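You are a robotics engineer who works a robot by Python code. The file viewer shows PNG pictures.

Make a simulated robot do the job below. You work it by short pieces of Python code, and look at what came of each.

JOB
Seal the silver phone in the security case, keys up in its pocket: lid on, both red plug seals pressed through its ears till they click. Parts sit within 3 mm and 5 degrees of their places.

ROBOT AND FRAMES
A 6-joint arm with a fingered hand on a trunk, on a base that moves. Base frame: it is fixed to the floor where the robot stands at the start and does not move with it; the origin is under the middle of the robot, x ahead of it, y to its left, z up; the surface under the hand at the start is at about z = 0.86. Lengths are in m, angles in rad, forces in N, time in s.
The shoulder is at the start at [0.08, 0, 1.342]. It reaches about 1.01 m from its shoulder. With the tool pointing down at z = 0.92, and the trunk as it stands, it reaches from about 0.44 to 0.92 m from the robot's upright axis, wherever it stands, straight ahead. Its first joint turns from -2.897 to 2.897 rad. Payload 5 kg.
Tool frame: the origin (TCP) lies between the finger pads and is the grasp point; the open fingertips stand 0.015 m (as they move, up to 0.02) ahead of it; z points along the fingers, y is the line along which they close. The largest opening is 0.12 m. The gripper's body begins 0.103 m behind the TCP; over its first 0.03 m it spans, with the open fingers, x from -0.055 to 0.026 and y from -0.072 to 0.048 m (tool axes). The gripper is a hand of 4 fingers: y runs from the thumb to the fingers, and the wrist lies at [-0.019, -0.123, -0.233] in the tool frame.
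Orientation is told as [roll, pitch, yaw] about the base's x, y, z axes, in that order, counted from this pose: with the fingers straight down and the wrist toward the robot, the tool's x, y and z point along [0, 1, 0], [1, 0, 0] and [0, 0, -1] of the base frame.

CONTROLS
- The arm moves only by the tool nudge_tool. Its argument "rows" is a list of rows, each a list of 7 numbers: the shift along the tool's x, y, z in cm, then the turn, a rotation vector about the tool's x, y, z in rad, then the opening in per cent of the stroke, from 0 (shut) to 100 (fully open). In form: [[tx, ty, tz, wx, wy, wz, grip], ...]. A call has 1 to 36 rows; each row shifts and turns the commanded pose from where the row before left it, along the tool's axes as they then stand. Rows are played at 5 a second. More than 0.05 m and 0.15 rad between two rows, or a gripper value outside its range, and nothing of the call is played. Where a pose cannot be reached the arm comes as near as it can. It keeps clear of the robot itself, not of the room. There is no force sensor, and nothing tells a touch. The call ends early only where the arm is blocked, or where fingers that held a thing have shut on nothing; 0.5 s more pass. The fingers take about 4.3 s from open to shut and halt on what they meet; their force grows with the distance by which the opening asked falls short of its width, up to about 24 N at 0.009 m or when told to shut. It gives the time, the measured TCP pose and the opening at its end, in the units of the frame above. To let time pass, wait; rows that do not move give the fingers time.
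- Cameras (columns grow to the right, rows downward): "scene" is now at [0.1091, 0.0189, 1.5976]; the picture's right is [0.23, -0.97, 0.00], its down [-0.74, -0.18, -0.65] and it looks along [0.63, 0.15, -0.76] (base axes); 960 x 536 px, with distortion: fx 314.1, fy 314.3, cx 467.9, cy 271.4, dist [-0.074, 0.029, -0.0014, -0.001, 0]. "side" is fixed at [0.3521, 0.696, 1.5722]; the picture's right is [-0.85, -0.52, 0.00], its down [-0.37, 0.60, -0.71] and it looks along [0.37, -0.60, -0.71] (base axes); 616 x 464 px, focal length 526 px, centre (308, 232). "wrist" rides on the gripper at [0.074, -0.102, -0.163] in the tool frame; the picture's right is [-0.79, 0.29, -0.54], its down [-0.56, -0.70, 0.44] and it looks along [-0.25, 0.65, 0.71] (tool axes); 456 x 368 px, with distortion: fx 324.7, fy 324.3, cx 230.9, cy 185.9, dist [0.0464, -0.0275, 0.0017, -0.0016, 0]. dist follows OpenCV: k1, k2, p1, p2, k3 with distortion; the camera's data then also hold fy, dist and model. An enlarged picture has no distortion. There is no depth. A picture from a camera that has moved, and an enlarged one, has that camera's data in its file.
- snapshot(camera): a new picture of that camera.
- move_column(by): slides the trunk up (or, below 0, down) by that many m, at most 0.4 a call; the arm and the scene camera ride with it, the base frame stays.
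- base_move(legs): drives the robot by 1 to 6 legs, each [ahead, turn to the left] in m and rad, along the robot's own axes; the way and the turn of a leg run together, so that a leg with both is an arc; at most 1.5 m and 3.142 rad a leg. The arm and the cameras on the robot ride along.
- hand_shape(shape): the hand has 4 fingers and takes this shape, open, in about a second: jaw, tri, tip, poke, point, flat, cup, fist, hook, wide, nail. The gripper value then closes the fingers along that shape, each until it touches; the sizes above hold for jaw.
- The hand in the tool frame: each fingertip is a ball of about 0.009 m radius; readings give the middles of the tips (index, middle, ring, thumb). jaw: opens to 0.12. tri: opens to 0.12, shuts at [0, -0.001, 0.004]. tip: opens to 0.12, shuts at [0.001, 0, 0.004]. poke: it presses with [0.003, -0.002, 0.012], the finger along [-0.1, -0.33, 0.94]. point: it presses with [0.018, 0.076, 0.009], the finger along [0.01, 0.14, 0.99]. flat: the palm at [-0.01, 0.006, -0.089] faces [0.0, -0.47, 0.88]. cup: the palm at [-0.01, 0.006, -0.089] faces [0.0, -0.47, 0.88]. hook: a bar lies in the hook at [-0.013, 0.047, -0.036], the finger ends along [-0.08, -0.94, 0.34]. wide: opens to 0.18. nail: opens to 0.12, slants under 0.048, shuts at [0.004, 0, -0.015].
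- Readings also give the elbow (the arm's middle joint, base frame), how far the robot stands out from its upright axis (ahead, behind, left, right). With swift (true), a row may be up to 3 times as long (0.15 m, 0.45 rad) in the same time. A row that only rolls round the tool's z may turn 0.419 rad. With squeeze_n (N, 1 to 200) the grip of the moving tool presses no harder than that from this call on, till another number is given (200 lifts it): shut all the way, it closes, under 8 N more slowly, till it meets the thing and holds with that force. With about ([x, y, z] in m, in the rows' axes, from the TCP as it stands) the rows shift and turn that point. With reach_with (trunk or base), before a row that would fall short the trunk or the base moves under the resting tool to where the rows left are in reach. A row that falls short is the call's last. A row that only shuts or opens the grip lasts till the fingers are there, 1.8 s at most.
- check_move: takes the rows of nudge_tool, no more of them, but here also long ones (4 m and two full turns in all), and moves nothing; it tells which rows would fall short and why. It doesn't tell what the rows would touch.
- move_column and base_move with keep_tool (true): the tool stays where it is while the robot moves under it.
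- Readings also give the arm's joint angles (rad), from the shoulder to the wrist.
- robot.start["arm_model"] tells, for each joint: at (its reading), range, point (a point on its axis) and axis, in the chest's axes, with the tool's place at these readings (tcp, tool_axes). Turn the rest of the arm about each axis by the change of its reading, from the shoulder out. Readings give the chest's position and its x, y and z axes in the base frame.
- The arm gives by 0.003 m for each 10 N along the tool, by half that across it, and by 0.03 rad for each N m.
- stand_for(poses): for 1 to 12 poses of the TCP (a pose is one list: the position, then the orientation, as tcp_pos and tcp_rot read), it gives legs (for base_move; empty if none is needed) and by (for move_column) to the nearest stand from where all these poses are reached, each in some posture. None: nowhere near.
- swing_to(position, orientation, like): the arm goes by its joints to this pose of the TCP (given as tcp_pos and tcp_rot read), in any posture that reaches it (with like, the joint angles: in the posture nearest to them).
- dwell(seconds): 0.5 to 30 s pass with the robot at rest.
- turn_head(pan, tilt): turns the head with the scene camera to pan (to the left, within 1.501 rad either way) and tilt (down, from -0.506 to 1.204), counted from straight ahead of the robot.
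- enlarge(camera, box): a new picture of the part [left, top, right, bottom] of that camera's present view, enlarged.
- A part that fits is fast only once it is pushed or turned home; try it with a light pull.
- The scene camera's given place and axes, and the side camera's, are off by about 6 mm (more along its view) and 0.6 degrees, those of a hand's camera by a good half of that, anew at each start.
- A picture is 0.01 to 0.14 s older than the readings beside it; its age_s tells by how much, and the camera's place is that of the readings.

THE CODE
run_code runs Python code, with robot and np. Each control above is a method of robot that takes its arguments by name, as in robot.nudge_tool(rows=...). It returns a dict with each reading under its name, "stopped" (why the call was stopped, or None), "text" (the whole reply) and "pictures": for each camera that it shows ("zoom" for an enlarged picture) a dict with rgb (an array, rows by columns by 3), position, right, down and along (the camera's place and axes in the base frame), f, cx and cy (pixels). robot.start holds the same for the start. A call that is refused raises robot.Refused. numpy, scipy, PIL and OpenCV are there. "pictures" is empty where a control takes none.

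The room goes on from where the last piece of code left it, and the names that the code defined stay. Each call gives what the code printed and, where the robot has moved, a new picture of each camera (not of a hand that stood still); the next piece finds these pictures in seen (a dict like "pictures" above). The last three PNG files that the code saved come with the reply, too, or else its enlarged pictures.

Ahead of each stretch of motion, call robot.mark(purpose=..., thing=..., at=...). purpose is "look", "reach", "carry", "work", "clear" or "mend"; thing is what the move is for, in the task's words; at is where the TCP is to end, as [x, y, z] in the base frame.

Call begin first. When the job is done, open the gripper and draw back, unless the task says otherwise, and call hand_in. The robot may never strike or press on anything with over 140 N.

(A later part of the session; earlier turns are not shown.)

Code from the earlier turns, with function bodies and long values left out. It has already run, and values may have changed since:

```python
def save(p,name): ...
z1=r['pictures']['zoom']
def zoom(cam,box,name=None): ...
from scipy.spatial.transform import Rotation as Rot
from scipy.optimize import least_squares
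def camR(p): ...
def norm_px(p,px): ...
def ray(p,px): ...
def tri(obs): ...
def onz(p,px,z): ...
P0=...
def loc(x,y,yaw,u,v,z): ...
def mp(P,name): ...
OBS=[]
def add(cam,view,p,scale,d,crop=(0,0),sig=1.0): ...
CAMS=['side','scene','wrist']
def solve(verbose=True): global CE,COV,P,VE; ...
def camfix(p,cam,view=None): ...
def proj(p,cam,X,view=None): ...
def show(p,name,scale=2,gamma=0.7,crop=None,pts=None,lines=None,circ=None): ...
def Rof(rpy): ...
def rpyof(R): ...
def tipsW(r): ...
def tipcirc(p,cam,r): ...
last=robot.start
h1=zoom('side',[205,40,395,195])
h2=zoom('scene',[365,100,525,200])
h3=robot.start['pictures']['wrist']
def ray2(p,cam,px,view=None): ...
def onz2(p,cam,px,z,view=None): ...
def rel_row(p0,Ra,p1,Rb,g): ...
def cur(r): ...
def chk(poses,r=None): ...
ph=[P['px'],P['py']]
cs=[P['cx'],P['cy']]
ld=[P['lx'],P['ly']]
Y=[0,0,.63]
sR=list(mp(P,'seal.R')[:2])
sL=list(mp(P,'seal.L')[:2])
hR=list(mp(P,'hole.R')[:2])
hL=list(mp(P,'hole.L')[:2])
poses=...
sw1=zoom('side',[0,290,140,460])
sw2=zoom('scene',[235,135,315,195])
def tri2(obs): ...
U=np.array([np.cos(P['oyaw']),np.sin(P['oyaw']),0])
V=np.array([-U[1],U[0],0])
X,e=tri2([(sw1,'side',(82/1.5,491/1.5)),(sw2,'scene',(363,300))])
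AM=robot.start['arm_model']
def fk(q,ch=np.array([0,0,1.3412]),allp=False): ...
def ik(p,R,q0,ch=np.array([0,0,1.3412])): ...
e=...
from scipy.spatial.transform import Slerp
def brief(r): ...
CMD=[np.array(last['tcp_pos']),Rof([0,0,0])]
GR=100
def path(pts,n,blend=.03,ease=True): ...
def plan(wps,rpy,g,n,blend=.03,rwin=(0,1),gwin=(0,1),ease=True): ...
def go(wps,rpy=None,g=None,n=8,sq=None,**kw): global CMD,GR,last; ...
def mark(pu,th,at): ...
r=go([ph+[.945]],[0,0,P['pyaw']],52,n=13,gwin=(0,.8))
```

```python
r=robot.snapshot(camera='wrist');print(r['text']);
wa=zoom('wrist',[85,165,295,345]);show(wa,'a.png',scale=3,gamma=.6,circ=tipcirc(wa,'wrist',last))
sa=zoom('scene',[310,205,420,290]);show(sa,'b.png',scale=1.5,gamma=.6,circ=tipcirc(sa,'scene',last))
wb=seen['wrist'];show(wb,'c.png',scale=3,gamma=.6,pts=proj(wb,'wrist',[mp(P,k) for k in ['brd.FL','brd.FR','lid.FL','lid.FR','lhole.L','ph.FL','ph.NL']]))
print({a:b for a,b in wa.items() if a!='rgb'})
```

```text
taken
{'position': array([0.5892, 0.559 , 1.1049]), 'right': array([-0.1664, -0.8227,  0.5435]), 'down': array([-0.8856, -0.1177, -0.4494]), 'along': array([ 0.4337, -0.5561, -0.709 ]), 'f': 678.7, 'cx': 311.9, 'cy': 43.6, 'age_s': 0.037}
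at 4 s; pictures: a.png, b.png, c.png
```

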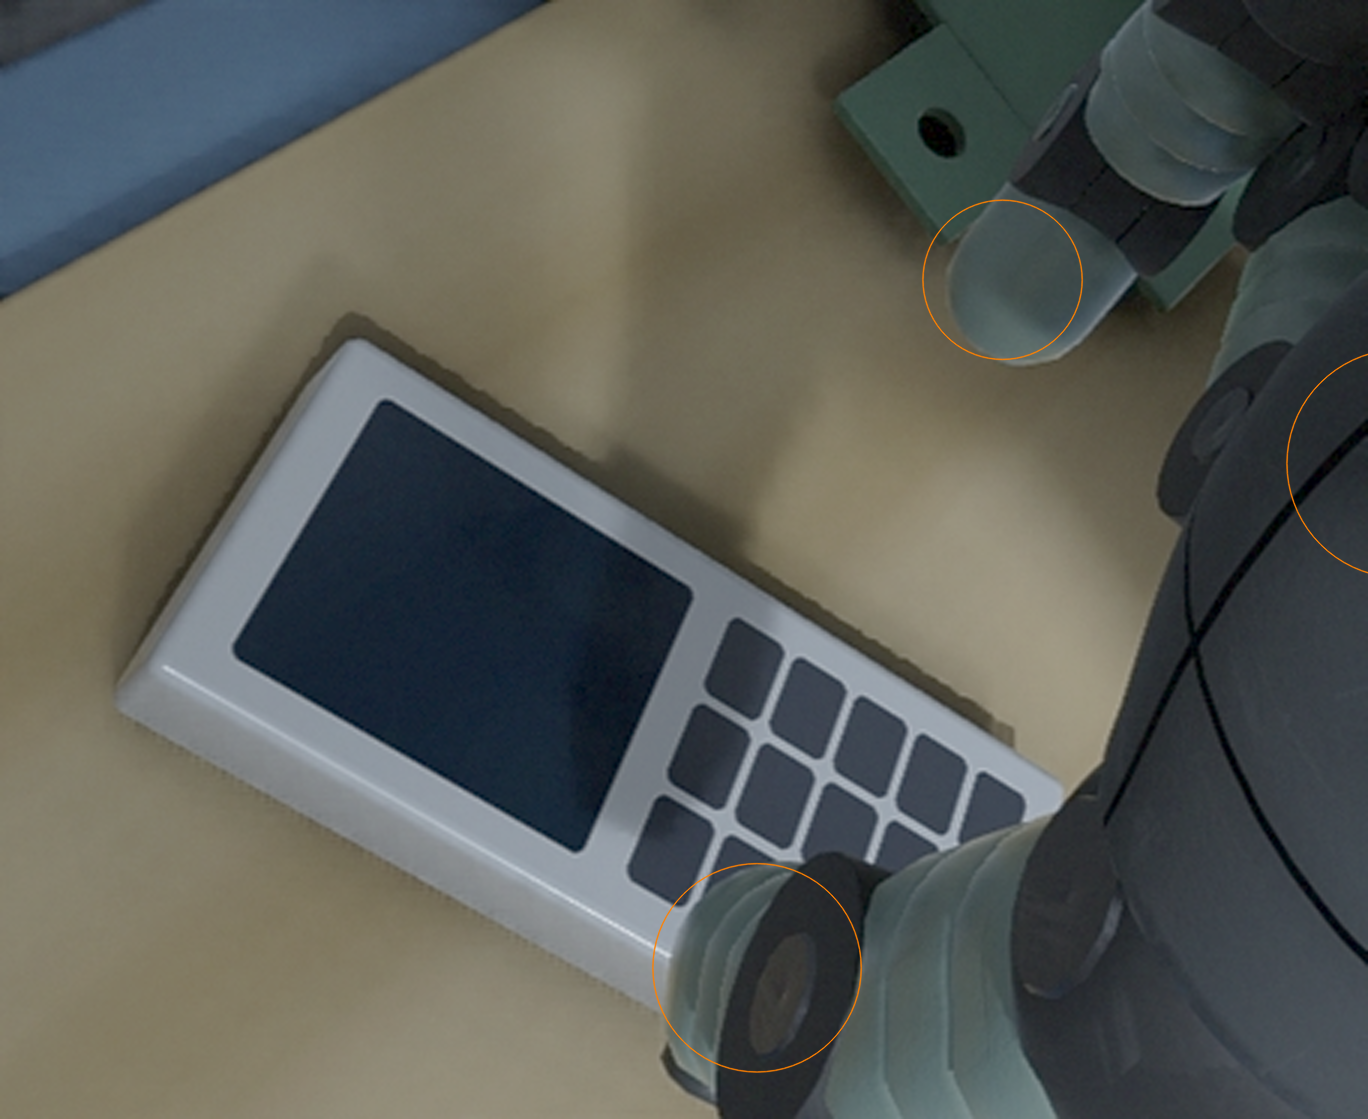

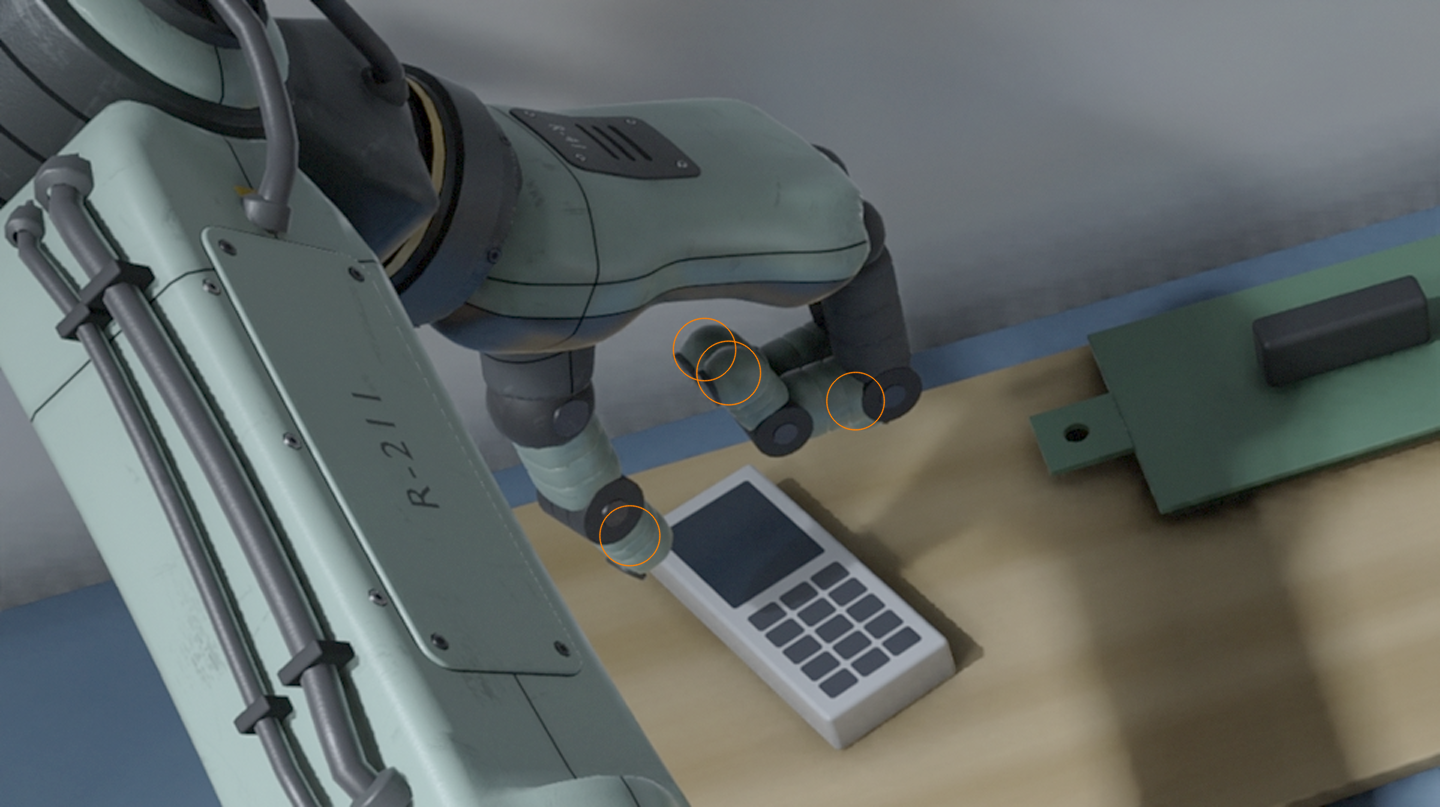

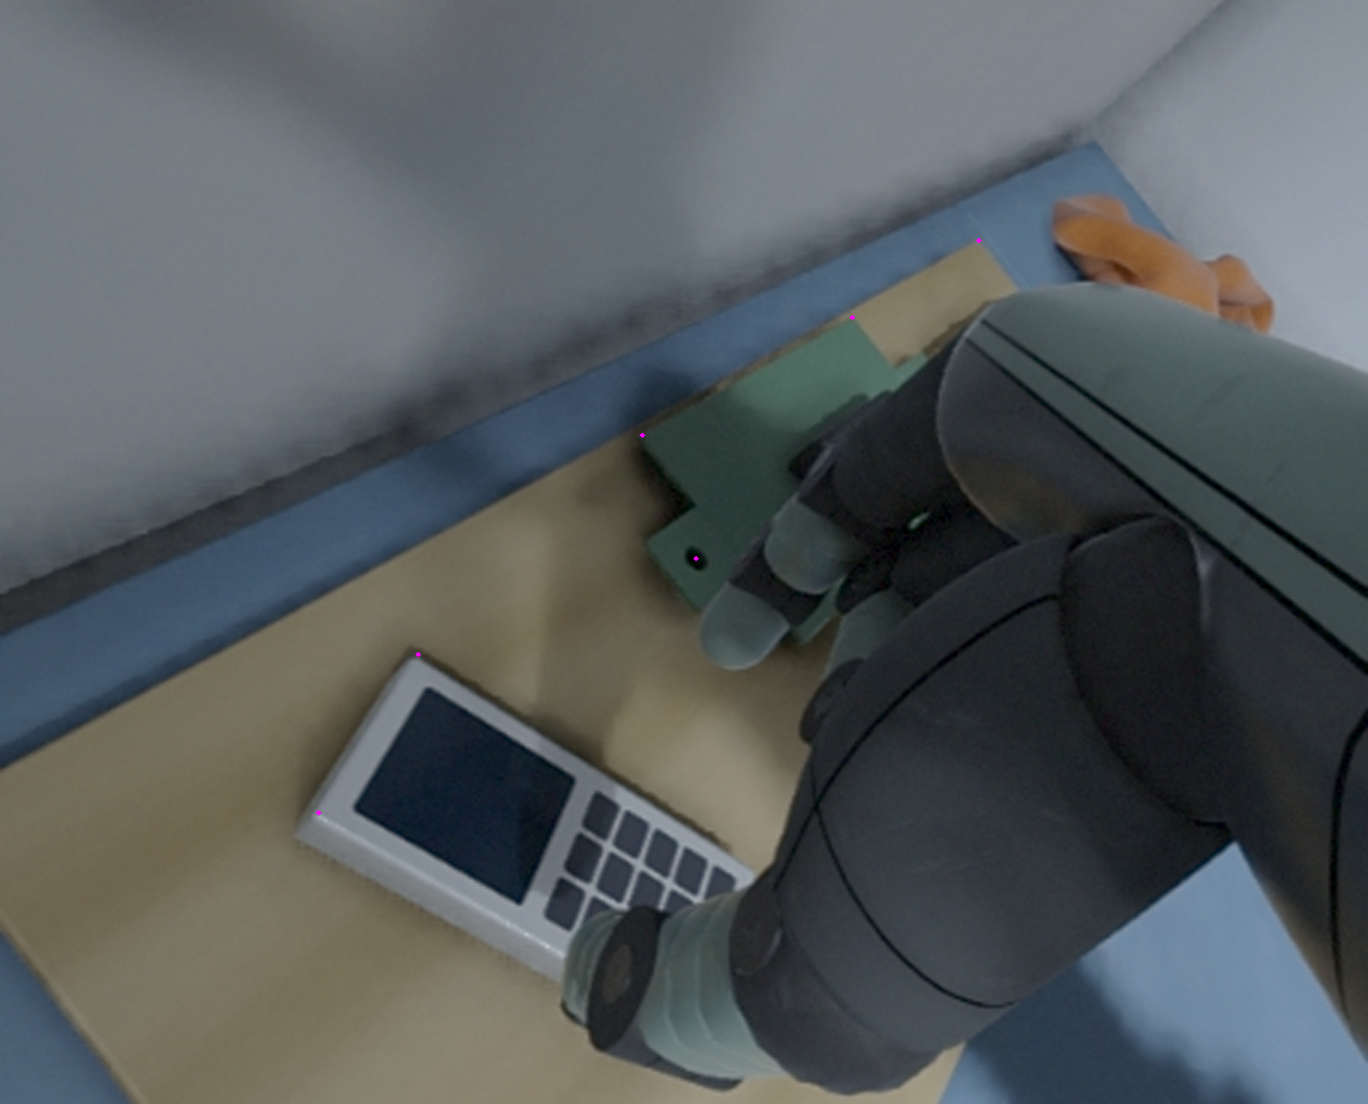

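```python
add('wrist',3,wa,3,{'scr.FL':(382,394),'scr.NL':(229,654),'scr.NR':(582,857),'scr.FR':(697,591),'key.FL':(744.5,668.5),'key.NL':(671,851),'ph.FL':(352,331),'ph.FR':(1066,784),'phb.NL':(108,703),'lhole.L':(941.5,132),'lear.FL':(838,98)},sig=.7)
add('wrist',3,wb,3,{'brd.FR':(978,241),'lid.FR':(852,319),'lid.FL':(642,436)},sig=.6)
def addX(cam,view,p,scale,name,X,px,sig_mm=.8):
    q=np.array(px)/scale;d=np.linalg.norm(X-p['position'])
    OBS.append(dict(cam=cam,view=view,R=camR(p),o=np.array(p['position']),n=norm_px(p,q),f=p['f'],k=name,X=X,s=sig_mm*.001/d*p['f']))
addX('wrist',4,wa,3,'t1',tipsW(last)[0],(1021,289))
addX('wrist',5,h3,2.5,'t2',tipsW(robot.start)[0],(617,436))
addX('side',0,h1,2,'t3',tipsW(robot.start)[0],(260,648),1)
addX('side',0,h1,2,'t4',tipsW(robot.start)[1],(313,603),1)
addX('side',0,h1,2,'t5',tipsW(robot.start)[2],(365,544),1)
addX('side',0,h1,2,'t6',tipsW(robot.start)[3],(779,819),1)
addX('scene',2,h2,1.5,'t7',tipsW(robot.start)[1],(813,712),1)
addX('scene',2,h2,1.5,'t8',tipsW(robot.start)[2],(877,709),1)
solve()
sb=zoom('side',[170,300,290,430]);show(sb,'a.png',gamma=.6,circ=tipcirc(sb,'side',last))
sd_=zoom('scene',[335,235,395,275]);show(sd_,'b.png',scale=1.3,gamma=.6,circ=tipcirc(sd_,'scene',last))
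```

```text
rms 0.5719532849514294
cx=0.7853(0.8)  cy=0.1307(0.7)  cyaw=0.6296(2.4)  zb=0.8705(0.9)  zt=0.9197(0.9)  W=0.0446(0.1)  L=0.0797(0.2)  E=0.0957(0.3)  ew=0.0138(0.1)  eL=0.1084(0.3)  ze=0.9193(0.9)  zf=0.9020(0.9)  z0=0.8921(0.9)  pw=0.0242(0.1)  pl=0.0556(0.2)  g=0.0182(0.1)  wi=0.0415(0.3)  li=0.0765(0.4)  lx=0.7848(0.7)  ly=0.3045(0.6)  lyaw=0.6340(2.4)  lz=0.8796(0.9)  lW=0.0447(0.2)  lL=0.0793(0.2)  lew=0.0139(0.1)  leL=0.1085(0.3)  hz=0.9012(1.1)  hw=0.0073(0.4)  hl=0.0289(0.4)  bx=0.8750(0.9)  by=0.1749(0.7)  byaw=0.6346(3.0)  bz=0.8896(0.9)  bw=0.0137(0.1)  bl=0.0445(0.2)  sd=0.0249(0.2)  sz=0.9134(0.9)  px=0.6369(0.7)  py=0.4442(0.8)  pyaw=-0.5442(2.9)  pz=0.8870(0.9)  phw=0.0224(0.2)  phl=0.0545(0.3)  sw=0.0174(0.1)  s0=0.0482(0.3)  s1=0.0033(0.3)  kw=0.0120(0.1)  k0=-0.0064(0.3)  k1=-0.0451(0.3)  ox=0.7293(0.8)  oy=0.2786(0.7)  oyaw=0.6370(2.5)  ow=0.1093(0.3)  ol=0.2779(0.7)
{'side': array([-0.    , -0.0018, -0.0037, -0.0066,  0.0036, -0.003 ]), 'scene': array([-0.0046,  0.0033, -0.0005, -0.0052,  0.003 ,  0.003 ]), 'wrist': array([-0.0001, -0.0008, -0.0005,  0.0026, -0.0019, -0.0034])}
{1: array([ 0.    , -0.0002, -0.0004,  0.0003, -0.0002, -0.    ]), 2: array([-0.    ,  0.    , -0.    , -0.0001,  0.0001,  0.0001]), 3: array([ 0.0001,  0.0001,  0.0003, -0.0001,  0.0003, -0.0002]), 4: array([-0.0002, -0.0001,  0.    ,  0.0001, -0.0003,  0.    ]), 5: array([ 0.    ,  0.0001,  0.    , -0.0002,  0.    ,  0.    ])}
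side 0 top.FL [0.8009 2.4673]
wrist 1 gapb.NR [ 0.1878 -2.5022]
at 4 s; pictures: a.png, b.png
```

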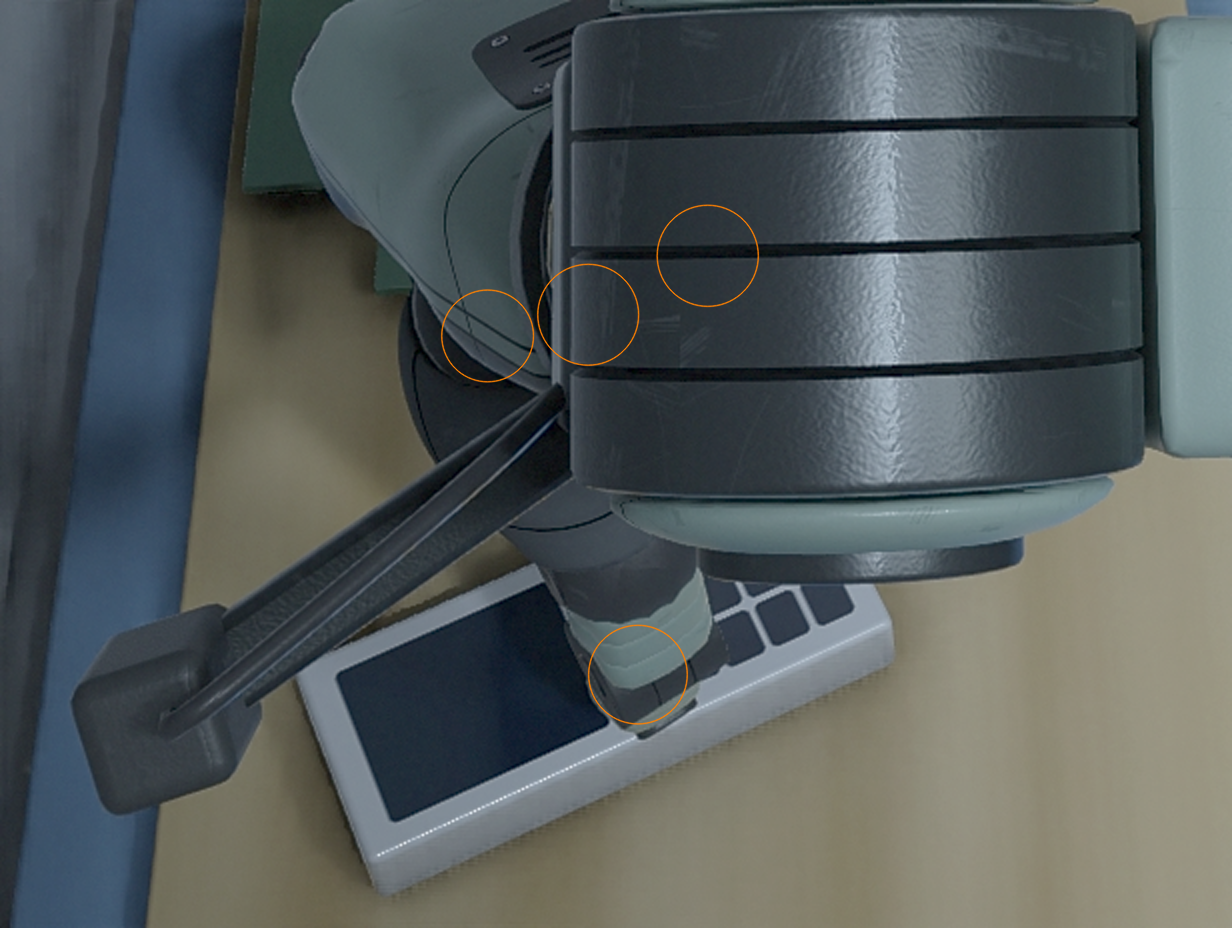

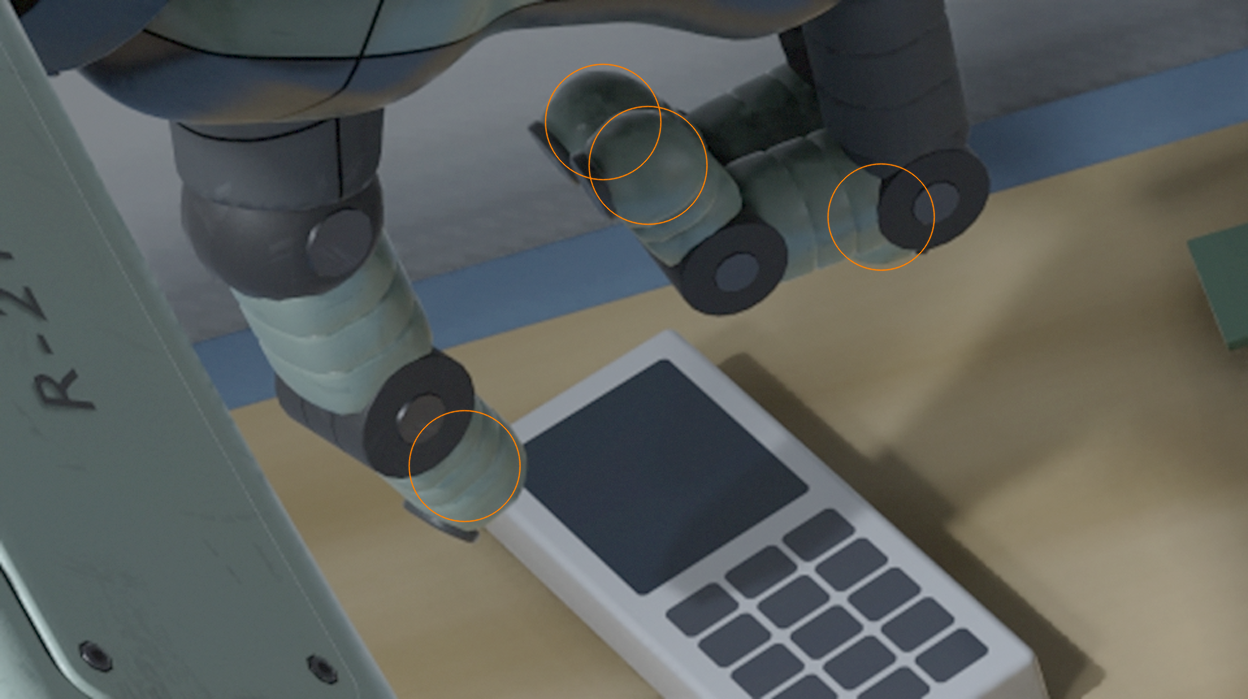

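```python
def ontool(p,cam,px,x,r=None,axis=0):
    r=r or last;t,R=cur(r);o,d=ray2(p,cam,px);o=R.T@(o-t);d=R.T@d;return o+d*(x-o[axis])/d[axis]
for x in(.008,.010,.012):
    print(x,'idx DIP',ontool(wa,'wrist',(1055/3,113/3),x),'thumb IP',ontool(wa,'wrist',(783/3,995/3),x),ontool(sd_,'scene',(421/1.3,418/1.3),-x))
    print('   idx PIP',ontool(wb,'wrist',(822/3,462/3),x+.002))
    print('  start: idx DIP',ontool(h1,'side',(250/2,608/2),x+.008,robot.start),'PIP',ontool(h1,'side',(268/2,524/2),x+.008,robot.start),'thumb IP',ontool(h1,'side',(729/2,751/2),x,robot.start))
```

```text
0.008 idx DIP [ 0.008   0.0513 -0.0089] thumb IP [ 0.008  -0.0508 -0.0182] [-0.008  -0.0473 -0.0186]
   idx PIP [ 0.01    0.0606 -0.0347]
  start: idx DIP [ 0.016   0.064  -0.0142] PIP [ 0.016   0.0561 -0.0401] thumb IP [ 0.008  -0.0599 -0.0185]
0.01 idx DIP [ 0.01    0.0466 -0.0136] thumb IP [ 0.01   -0.0524 -0.0226] [-0.01   -0.0479 -0.0207]
   idx PIP [ 0.012   0.0555 -0.0387]
  start: idx DIP [ 0.018   0.0623 -0.0161] PIP [ 0.018   0.0545 -0.0418] thumb IP [ 0.01   -0.0611 -0.0203]
0.012 idx DIP [ 0.012   0.0419 -0.0183] thumb IP [ 0.012  -0.054  -0.0271] [-0.012  -0.0485 -0.0227]
   idx PIP [ 0.014   0.0503 -0.0428]
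  start: idx DIP [ 0.02    0.0606 -0.0179] PIP [ 0.02    0.0528 -0.0436] thumb IP [ 0.012  -0.0622 -0.0221]
at 4 s; pictures: none, as the robot has not moved
```

```python
Rph=Rof([0,0,P['pyaw']+np.pi/2])@Rot.from_rotvec([-.022,0,0]).as_matrix()
print('tip heights',(Rph@np.array([0,.064,.005]))[2],(Rph@np.array([0,-.07,.0018]))[2])
mid=np.array([.0008,-.002,.0034])
pg=np.array([P['px'],P['py'],P['pz']-.0048])-Rph@mid
print(pg)
mark('reach','silver phone',pg)
off=np.array([.0015,.0005,-.001])
r=go([pg+[0,0,.024]-off],Rph,100,n=12,gwin=(0,.85),ease=False)
```

```text
tip heights -0.003590903624720641 -0.0033394401939085007
[0.6386 0.4454 0.8856]
t 6.9 stopped None pos [0.6381, 0.4453, 0.9088] rot [-0.001, -0.025, 1.029] w 0.1067 
 tips [[0.0011, 0.0696, 0.0023], [0.0006, -0.0688, 0.0022]] q [-0.569, 0.646, 0.0, 1.332, 0.286, -1.365, -0.431] chest [0.0003, 0.0008, 1.3412]
 cmd [0.6371 0.4449 0.9106] [-0.     -0.022   1.0266] err mm [ 1.0111  0.3738 -1.8033]
at 7 s; pictures: scene, wrist, side
```

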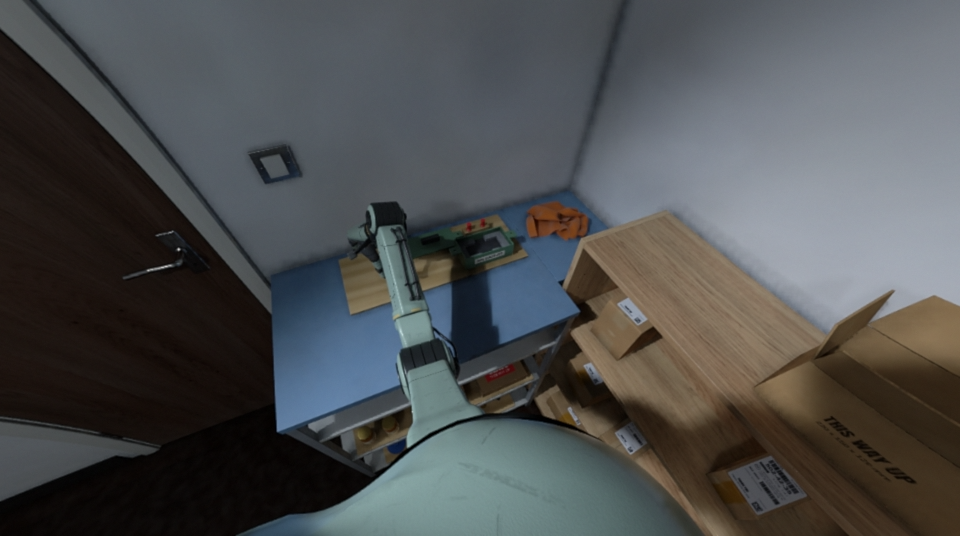

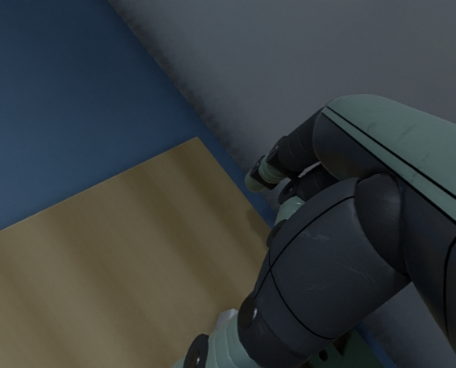

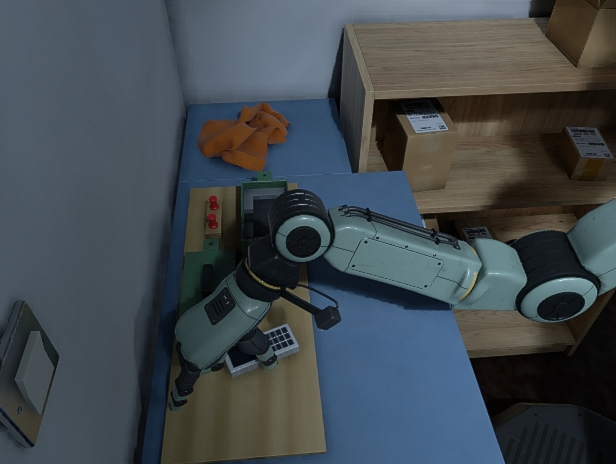

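```python
print(r['text'])
sb=zoom('side',[160,300,320,420]);show(sb,'a.png',gamma=.6,circ=tipcirc(sb,'side',last))
sb2=zoom('side',[210,310,313,388]);show(sb2,'b.png',gamma=.6)
wb2=seen['wrist'];show(wb2,'c.png',scale=3,gamma=.6,pts=proj(wb2,'wrist',[mp(P,k) for k in ['brd.FL','lid.FL','lhole.L']]),circ=tipcirc(wb2,'wrist',last))
```

```text
t: 6.9
tcp_pos: [0.6381, 0.4453, 0.9088]
tcp_rot: [-0.001, -0.025, 1.029]
width: 0.1067
shape: tip
fingertips: [[0.0011, 0.0696, 0.0023], [-0.0114, -0.0043, -0.0559], [-0.0335, -0.0082, -0.0647], [0.0006, -0.0688, 0.0022]]
joint angles: [-0.569, 0.646, 0.0, 1.332, 0.286, -1.365, -0.431]
elbow: [0.3094, 0.1482, 1.0394]
joints allow a turn about the tool's z of: [2.094, -1.047]
trunk travel left (down, up): [-0.621, 0.219]
robot x, y, heading: [-0.0013, -0.0009, 0.001]
stands out: [0.706, 0.296, 0.518, 0.338]
chest position: [0.0003, 0.0008, 1.3412]
chest axes: [[1.0, 0.0, -0.0001], [0.0, 1.0, -0.0002], [0.0001, 0.0002, 1.0]]
head pan, tilt: [0.234, 0.867]
at 7 s; pictures: a.png, b.png, c.png
```

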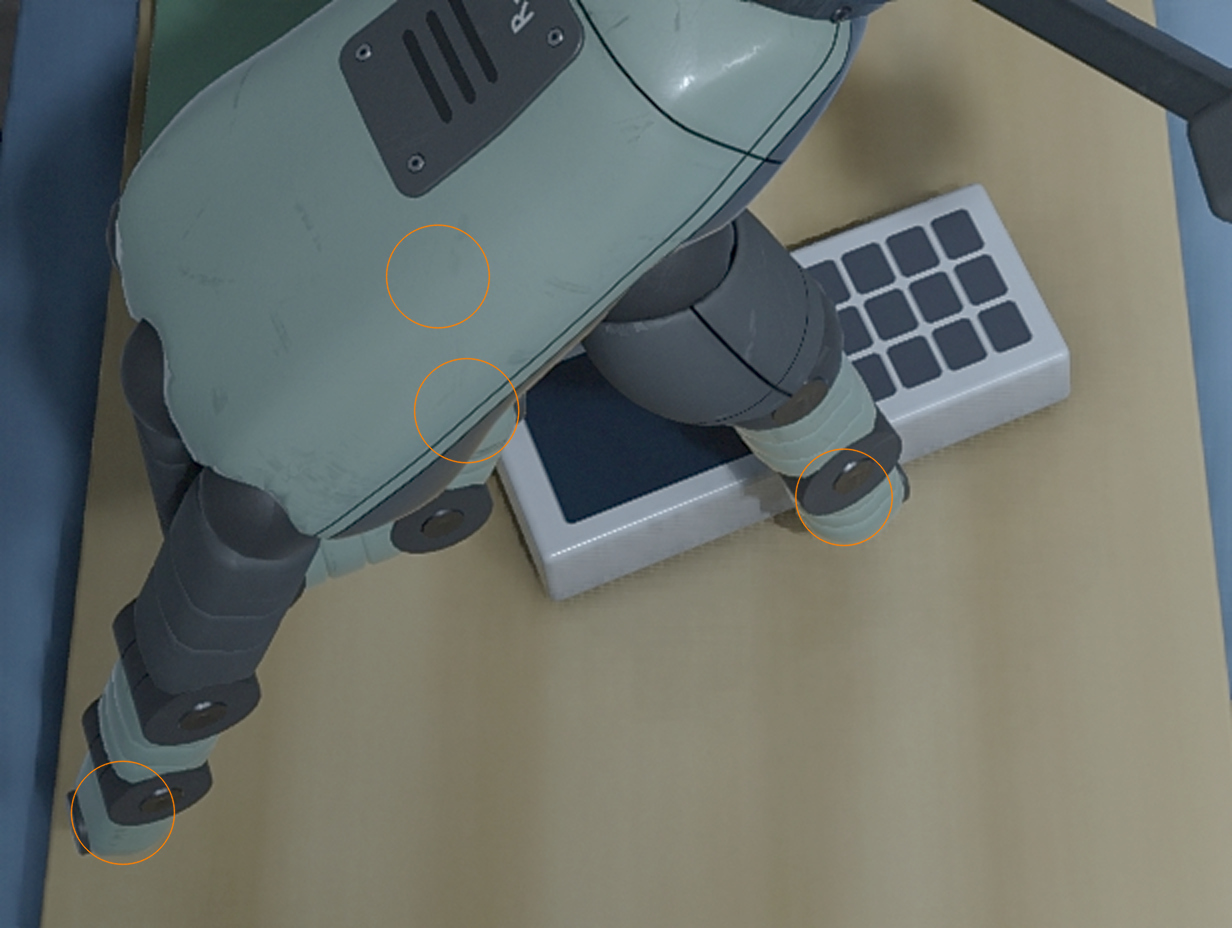

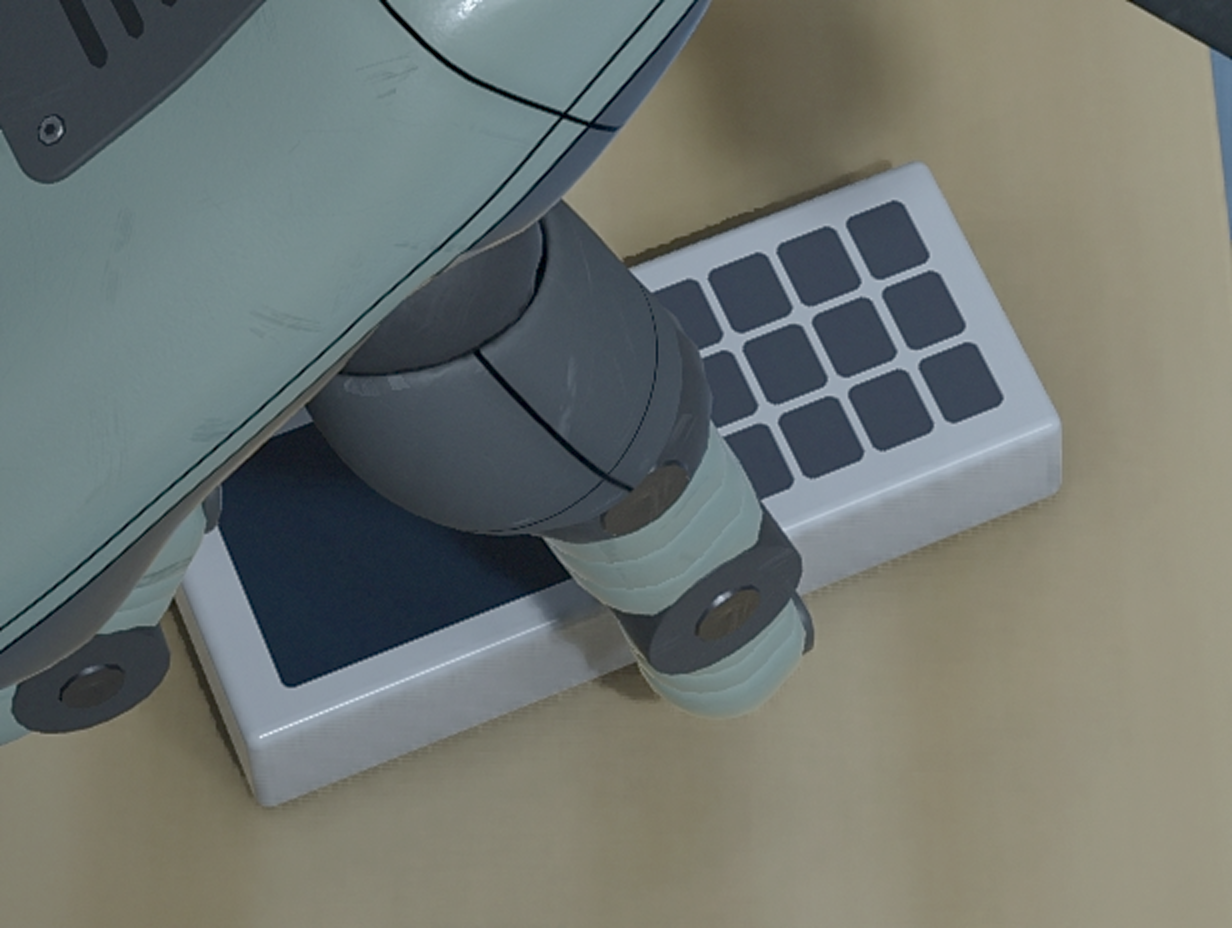

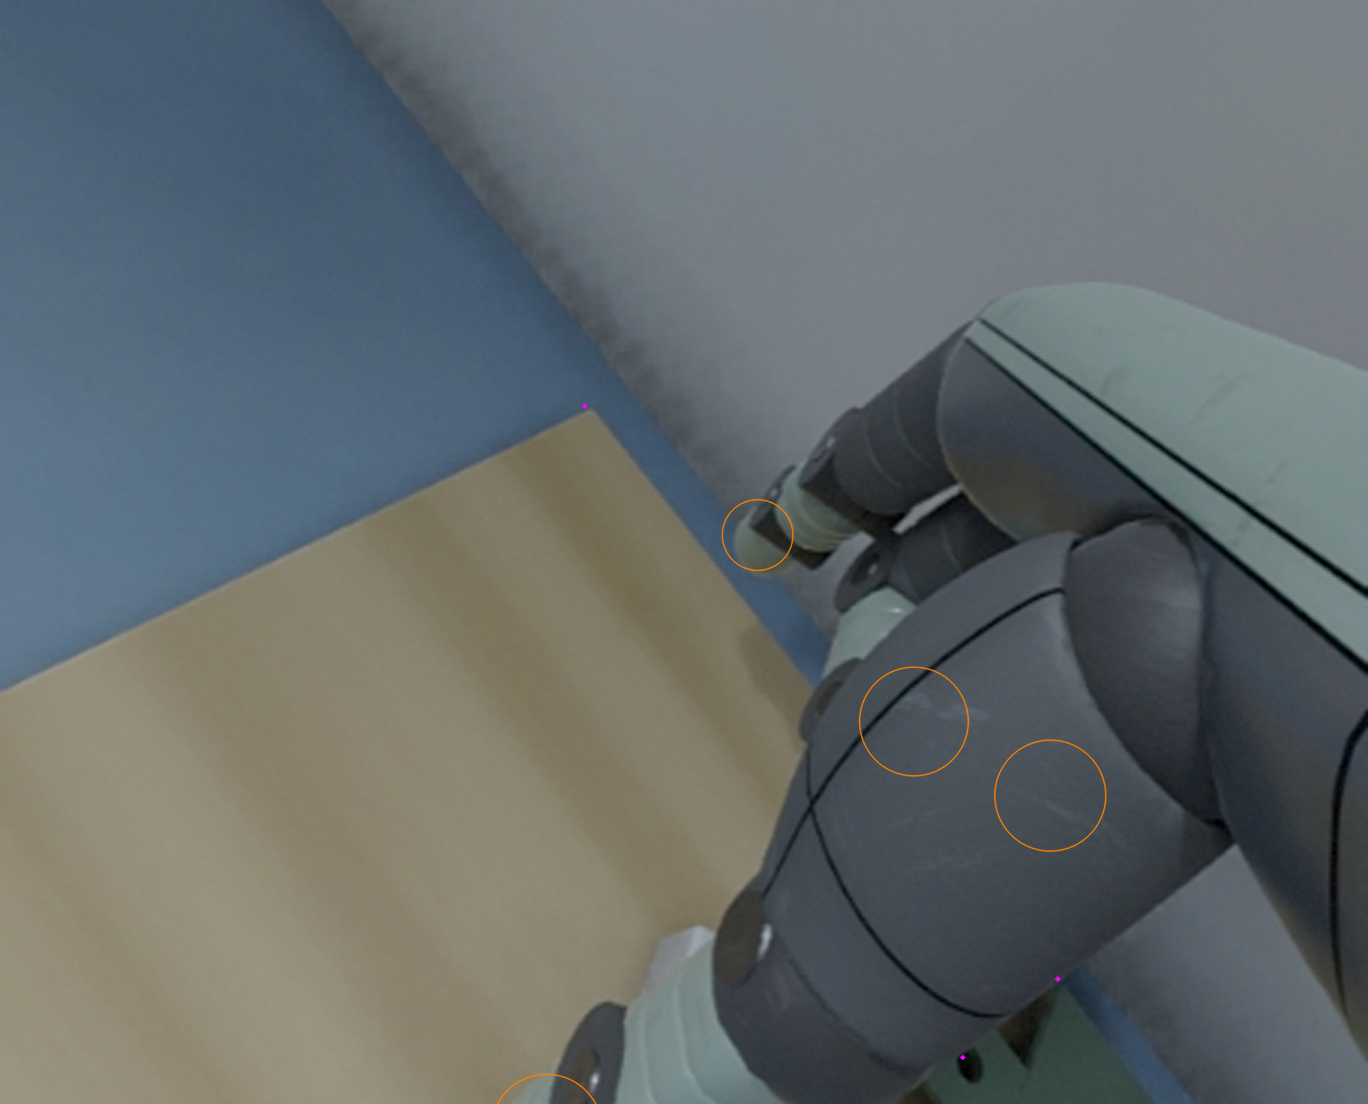

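```python
wa2=zoom('wrist',[160,110,290,215]);show(wa2,'a.png',scale=2,gamma=.6,circ=tipcirc(wa2,'wrist',last))
wa3=zoom('wrist',[290,300,375,368]);show(wa3,'b.png',scale=2,gamma=.5)
wa4=zoom('wrist',[170,290,266,368]);show(wa4,'c.png',scale=2,gamma=.6)
for p,rr in((h3,robot.start),(wa2,last)):
    t,R=cur(rr);print(R.T@(p['position']-t),(R.T@camR(p)).T)
print(wa2['position'],wb2['position'])
```

```text
[ 0.0724 -0.1012 -0.1601] [[-0.7909  0.288  -0.54  ]
 [-0.5585 -0.7003  0.4446]
 [-0.2501  0.6532  0.7147]]
[ 0.072  -0.1016 -0.1625] [[-0.7904  0.2861 -0.5417]
 [-0.558  -0.7011  0.4439]
 [-0.2528  0.6531  0.7138]]
[0.5218 0.392  1.0686] [0.5216 0.392  1.0686]
at 7 s; pictures: a.png, b.png, c.png
```

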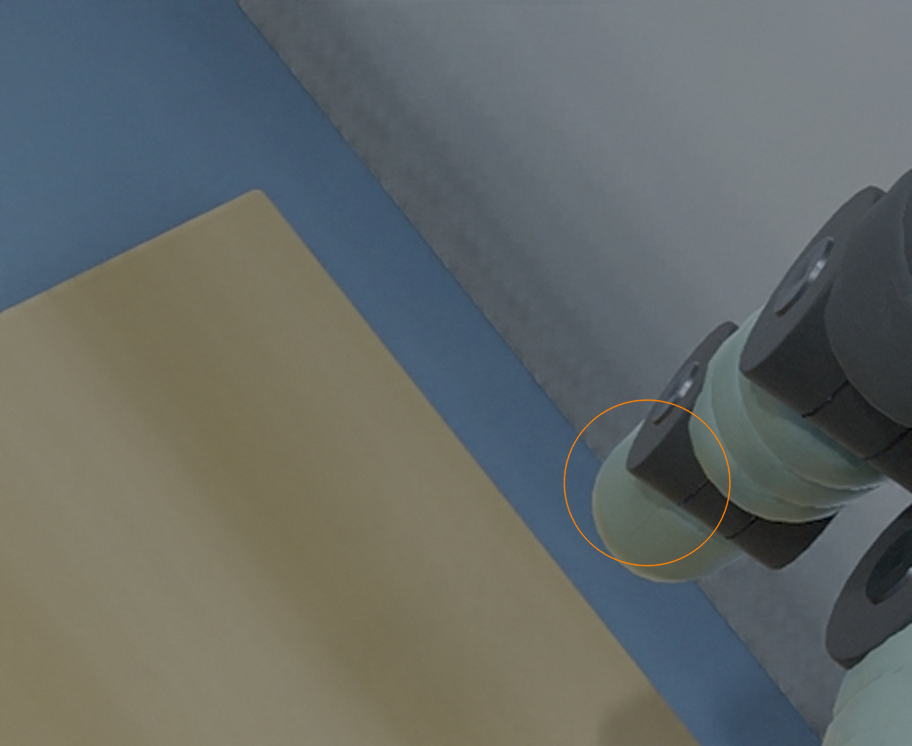

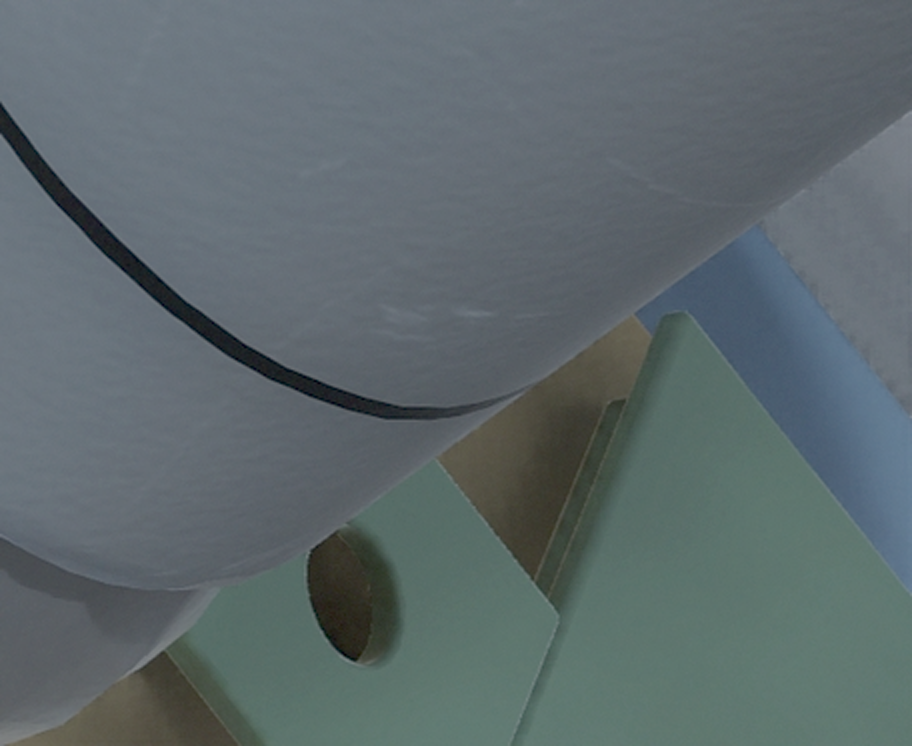

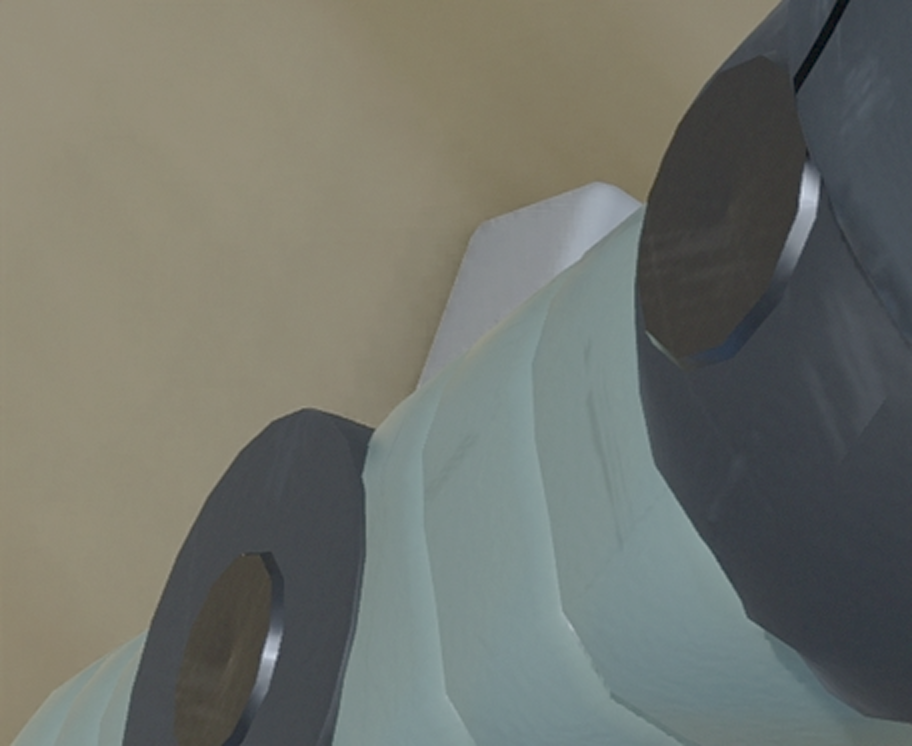

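```python
import inspect
add('wrist',6,wa2,2,{'brd.FL':(260,189)},sig=1.2)
add('wrist',6,wa3,2,{'lid.FL':(687,312),'lhole.L':(365,594)},sig=2)
addX('wrist',6,wa2,2,'t9',tipsW(last)[0],(672,502),1.0)
for o in OBS:
    if o['k']=='t1':o['view']=3
    if o['k']=='t2':o['view']=1
addX('side',0,sb,2,'t10',tipsW(last)[0],(122,810),1)
addX('side',0,sb,2,'t11',tipsW(last)[3],(847,498),1)
def solve(verbose=True):
    global P,CE,VE,COV
    keys=list(P0);n=len(keys)
    views=sorted({o['view'] for o in OBS if o['cam']!='side'})
    sg={'side':[.004,.004,.007,.007,.007,.007],'scene':[.004,.004,.007,.007,.007,.007],'wrist':[.0022,.0022,.004,.004,.004,.004]}
    vs=np.array([.001]*3+[.0017]*3)
    def un(x):
        return dict(zip(keys,x[:n])),{c:x[n+6*i:n+6*i+6] for i,c in enumerate(CAMS)},{v:x[n+18+6*i:n+24+6*i] for i,v in enumerate(views)}
    def res(x):
        P,CE,VE=un(x);r=[];cache={};pc={}
        for o in OBS:
            kk=(o['cam'],o['view'])
            if kk not in cache:
                e=CE[o['cam']]+(VE[o['view']] if o['cam']!='side' else 0)
                cache[kk]=(o['R']@Rot.from_rotvec(e[3:]).as_matrix(),o['o']+o['R']@e[:3])
            R,c=cache[kk]
            if o['k'] not in pc: pc[o['k']]=mp(P,o['k']) if 'X' not in o else o['X']
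            q=R.T@(pc[o['k']]-c)
            r+=list((q[:2]/q[2]-o['n'])*o['f']/o['s'])
        for c in CAMS:r+=list(CE[c]/sg[c])
        for v in views:r+=list(VE[v]/vs)
        return np.array(r)
    x0=np.r_[[P[k] for k in keys],np.zeros(18+6*len(views))]
    s=least_squares(res,x0,loss='soft_l1',f_scale=2,x_scale=.001)
    P,CE,VE=un(s.x);COV=np.linalg.pinv(s.jac.T@s.jac);sd=np.sqrt(np.diag(COV))
    r=res(s.x)[:2*len(OBS)].reshape(-1,2)
    if verbose:
        print('rms',np.sqrt((r**2).mean()))
        print('  '.join(f'{k}={P[k]:.4f}({sd[i]*1000:.1f})' for i,k in enumerate(keys)))
        print(CE);print(VE)
        for o,q in zip(OBS,r):
            if np.linalg.norm(q)>2.5 or 'X' in o:print(o['cam'],o['view'],o['k'],q)
solve()
def local(k):
    Q=dict(P);t=k.split('.')[0]
    if t in('ph','phb','scr','key'): Q.update(px=0,py=0,pyaw=0);return mp(Q,k)-[0,0,P['pz']]
    if t in('lhole','lear','lid','han'): Q.update(lx=0,ly=0,lyaw=0);return mp(Q,k)-[0,0,P['lz']]
    Q.update(cx=0,cy=0,cyaw=0);return mp(Q,k)-[0,0,P['zt']]
def pix(Rc,p,X):
    q=(np.atleast_2d(X)-Rc[1])@Rc[0];return q[:,:2]/q[:,2:]*p['f']+[p['cx'],p['cy']]
def fitbody(sets,x0,free=(0,1,2,3,4,5),prior=None):
    x0=np.array(x0,float);free=list(free)
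    def res(y):
        x=x0.copy();x[free]=y;R=Rot.from_euler('xyz',x[3:]).as_matrix();r=[]
        for Rc,p,scale,d in sets:
            for k,px in d.items():
                l=local(k) if isinstance(k,str) else np.array(k)
                w=.4 if isinstance(k,str) and k.split('.')[0] in('ph','phb','han') else 1
                r+=list((pix(Rc,p,x[:3]+R@l)[0]-np.array(px)/scale)*w)
        if prior is not None:r+=list((x-x0)/prior)
        return np.array(r)
    s=least_squares(res,x0[free],x_scale=.001);x=x0.copy();x[free]=s.x
    print('fit',x,'sd',np.sqrt(np.diag(np.linalg.pinv(s.jac.T@s.jac)))*1000,'res',s.fun.round(1));return x
SIDE=camfix(z1,'side')
q=fitbody([(SIDE,sb2,2,{'key.FR':(888,238.5),'key.NR':(961,382),'scr.NL':(285,690),'ph.NL':(257,742),'ph.NR':(1060,414),'ph.FR':(922,158)})],[.62,.38,P['pz'],0,0,P['pyaw']],free=(0,1,5))
```

```text
rms 0.580351374355412
cx=0.7855(0.8)  cy=0.1304(0.7)  cyaw=0.6290(2.1)  zb=0.8702(0.9)  zt=0.9194(0.8)  W=0.0446(0.1)  L=0.0798(0.2)  E=0.0958(0.2)  ew=0.0138(0.1)  eL=0.1086(0.3)  ze=0.9190(0.8)  zf=0.9017(0.8)  z0=0.8919(0.8)  pw=0.0242(0.1)  pl=0.0557(0.2)  g=0.0182(0.1)  wi=0.0415(0.3)  li=0.0766(0.4)  lx=0.7851(0.6)  ly=0.3043(0.5)  lyaw=0.6335(2.1)  lz=0.8792(0.8)  lW=0.0447(0.1)  lL=0.0794(0.2)  lew=0.0139(0.1)  leL=0.1086(0.3)  hz=0.9008(1.0)  hw=0.0073(0.4)  hl=0.0290(0.4)  bx=0.8753(0.9)  by=0.1745(0.7)  byaw=0.6340(2.8)  bz=0.8893(0.8)  bw=0.0137(0.1)  bl=0.0446(0.2)  sd=0.0249(0.2)  sz=0.9131(0.8)  px=0.6372(0.5)  py=0.4442(0.5)  pyaw=-0.5449(2.7)  pz=0.8866(0.8)  phw=0.0224(0.2)  phl=0.0545(0.3)  sw=0.0174(0.1)  s0=0.0482(0.3)  s1=0.0033(0.3)  kw=0.0120(0.1)  k0=-0.0063(0.3)  k1=-0.0451(0.3)  ox=0.7295(0.7)  oy=0.2785(0.6)  oyaw=0.6360(2.1)  ow=0.1094(0.3)  ol=0.2782(0.6)
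{'side': array([-0.0005, -0.0012, -0.0039, -0.006 ,  0.0041, -0.0024]), 'scene': array([-0.0052,  0.0031, -0.0011, -0.0052,  0.0039,  0.0034]), 'wrist': array([-0.0012, -0.0011,  0.    ,  0.0026, -0.0002, -0.0037])}
{1: array([ 0.0007,  0.    , -0.001 ,  0.    , -0.0005,  0.0004]), 2: array([-0.0003,  0.0002, -0.    , -0.0003,  0.0002,  0.0002]), 3: array([ 0.0002,  0.0005,  0.0007,  0.    ,  0.0008, -0.0005]), 6: array([-0.0013, -0.0008,  0.0002,  0.0004, -0.0003, -0.0006])}
side 0 top.FL [0.818  2.4736]
wrist 1 gapb.NR [ 0.1278 -2.5622]
wrist 3 t1 [-0.8792 -0.5604]
wrist 1 t2 [0.1365 1.3814]
side 0 t3 [ 1.2577 -0.1502]
side 0 t4 [-0.2939  0.0399]
side 0 t5 [ 0.1547 -0.0721]
side 0 t6 [ 0.3483 -0.9156]
scene 2 t7 [-0.6808 -0.462 ]
scene 2 t8 [0.0348 0.1173]
wrist 6 t9 [-0.6768 -0.8655]
side 0 t10 [0.4501 0.4791]
side 0 t11 [-0.3532 -0.2464]
fit [ 0.6384  0.3611  0.8866  0.      0.     -0.5846] sd [0.1484 0.1527 3.1931] res [-0.4  0.2  0.1 -0.1  0.6 -0.1 -1.2 -0.   0.3  0.8 -0.  -0.9]
at 7 s; pictures: none, as the robot has not moved
```

```python
PH=q.copy()
Rph=Rof([0,0,PH[5]+np.pi/2-.002])@Rot.from_rotvec([-.014,0,0]).as_matrix()
mid=np.array([.0006,-.001,.0034])
pg=PH[:3]+[0,0,-.0048]-Rph@mid
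mark('reach','silver phone',pg)
off=np.array([.001,.0005,-.0015])
r=go([(CMD[0]+pg+[0,0,.024])/2+[0,0,.008],pg+[0,0,.022]-off],Rph,100,n=6,blend=.05);print(pg)
sb=zoom('side',[195,295,325,395]);show(sb,'a.png',gamma=.6,circ=tipcirc(sb,'side',last))
```

```text
t 8.7 stopped None pos [0.6396, 0.361, 0.9069] rot [-0.005, -0.018, 0.988] w 0.1144 
 tips [[0.0011, 0.0696, 0.0023], [0.0001, -0.0703, 0.0014]] q [-0.454, 0.541, 0.0, 1.52, 0.316, -1.473, -0.471] chest [0.0002, 0.0006, 1.3412]
 cmd [0.6384 0.3611 0.9087] [ 0.     -0.014   0.9842] err mm [ 1.205  -0.1024 -1.8462]
[0.6394 0.3616 0.8852]
at 9 s; pictures: scene, wrist, side, a.png
```

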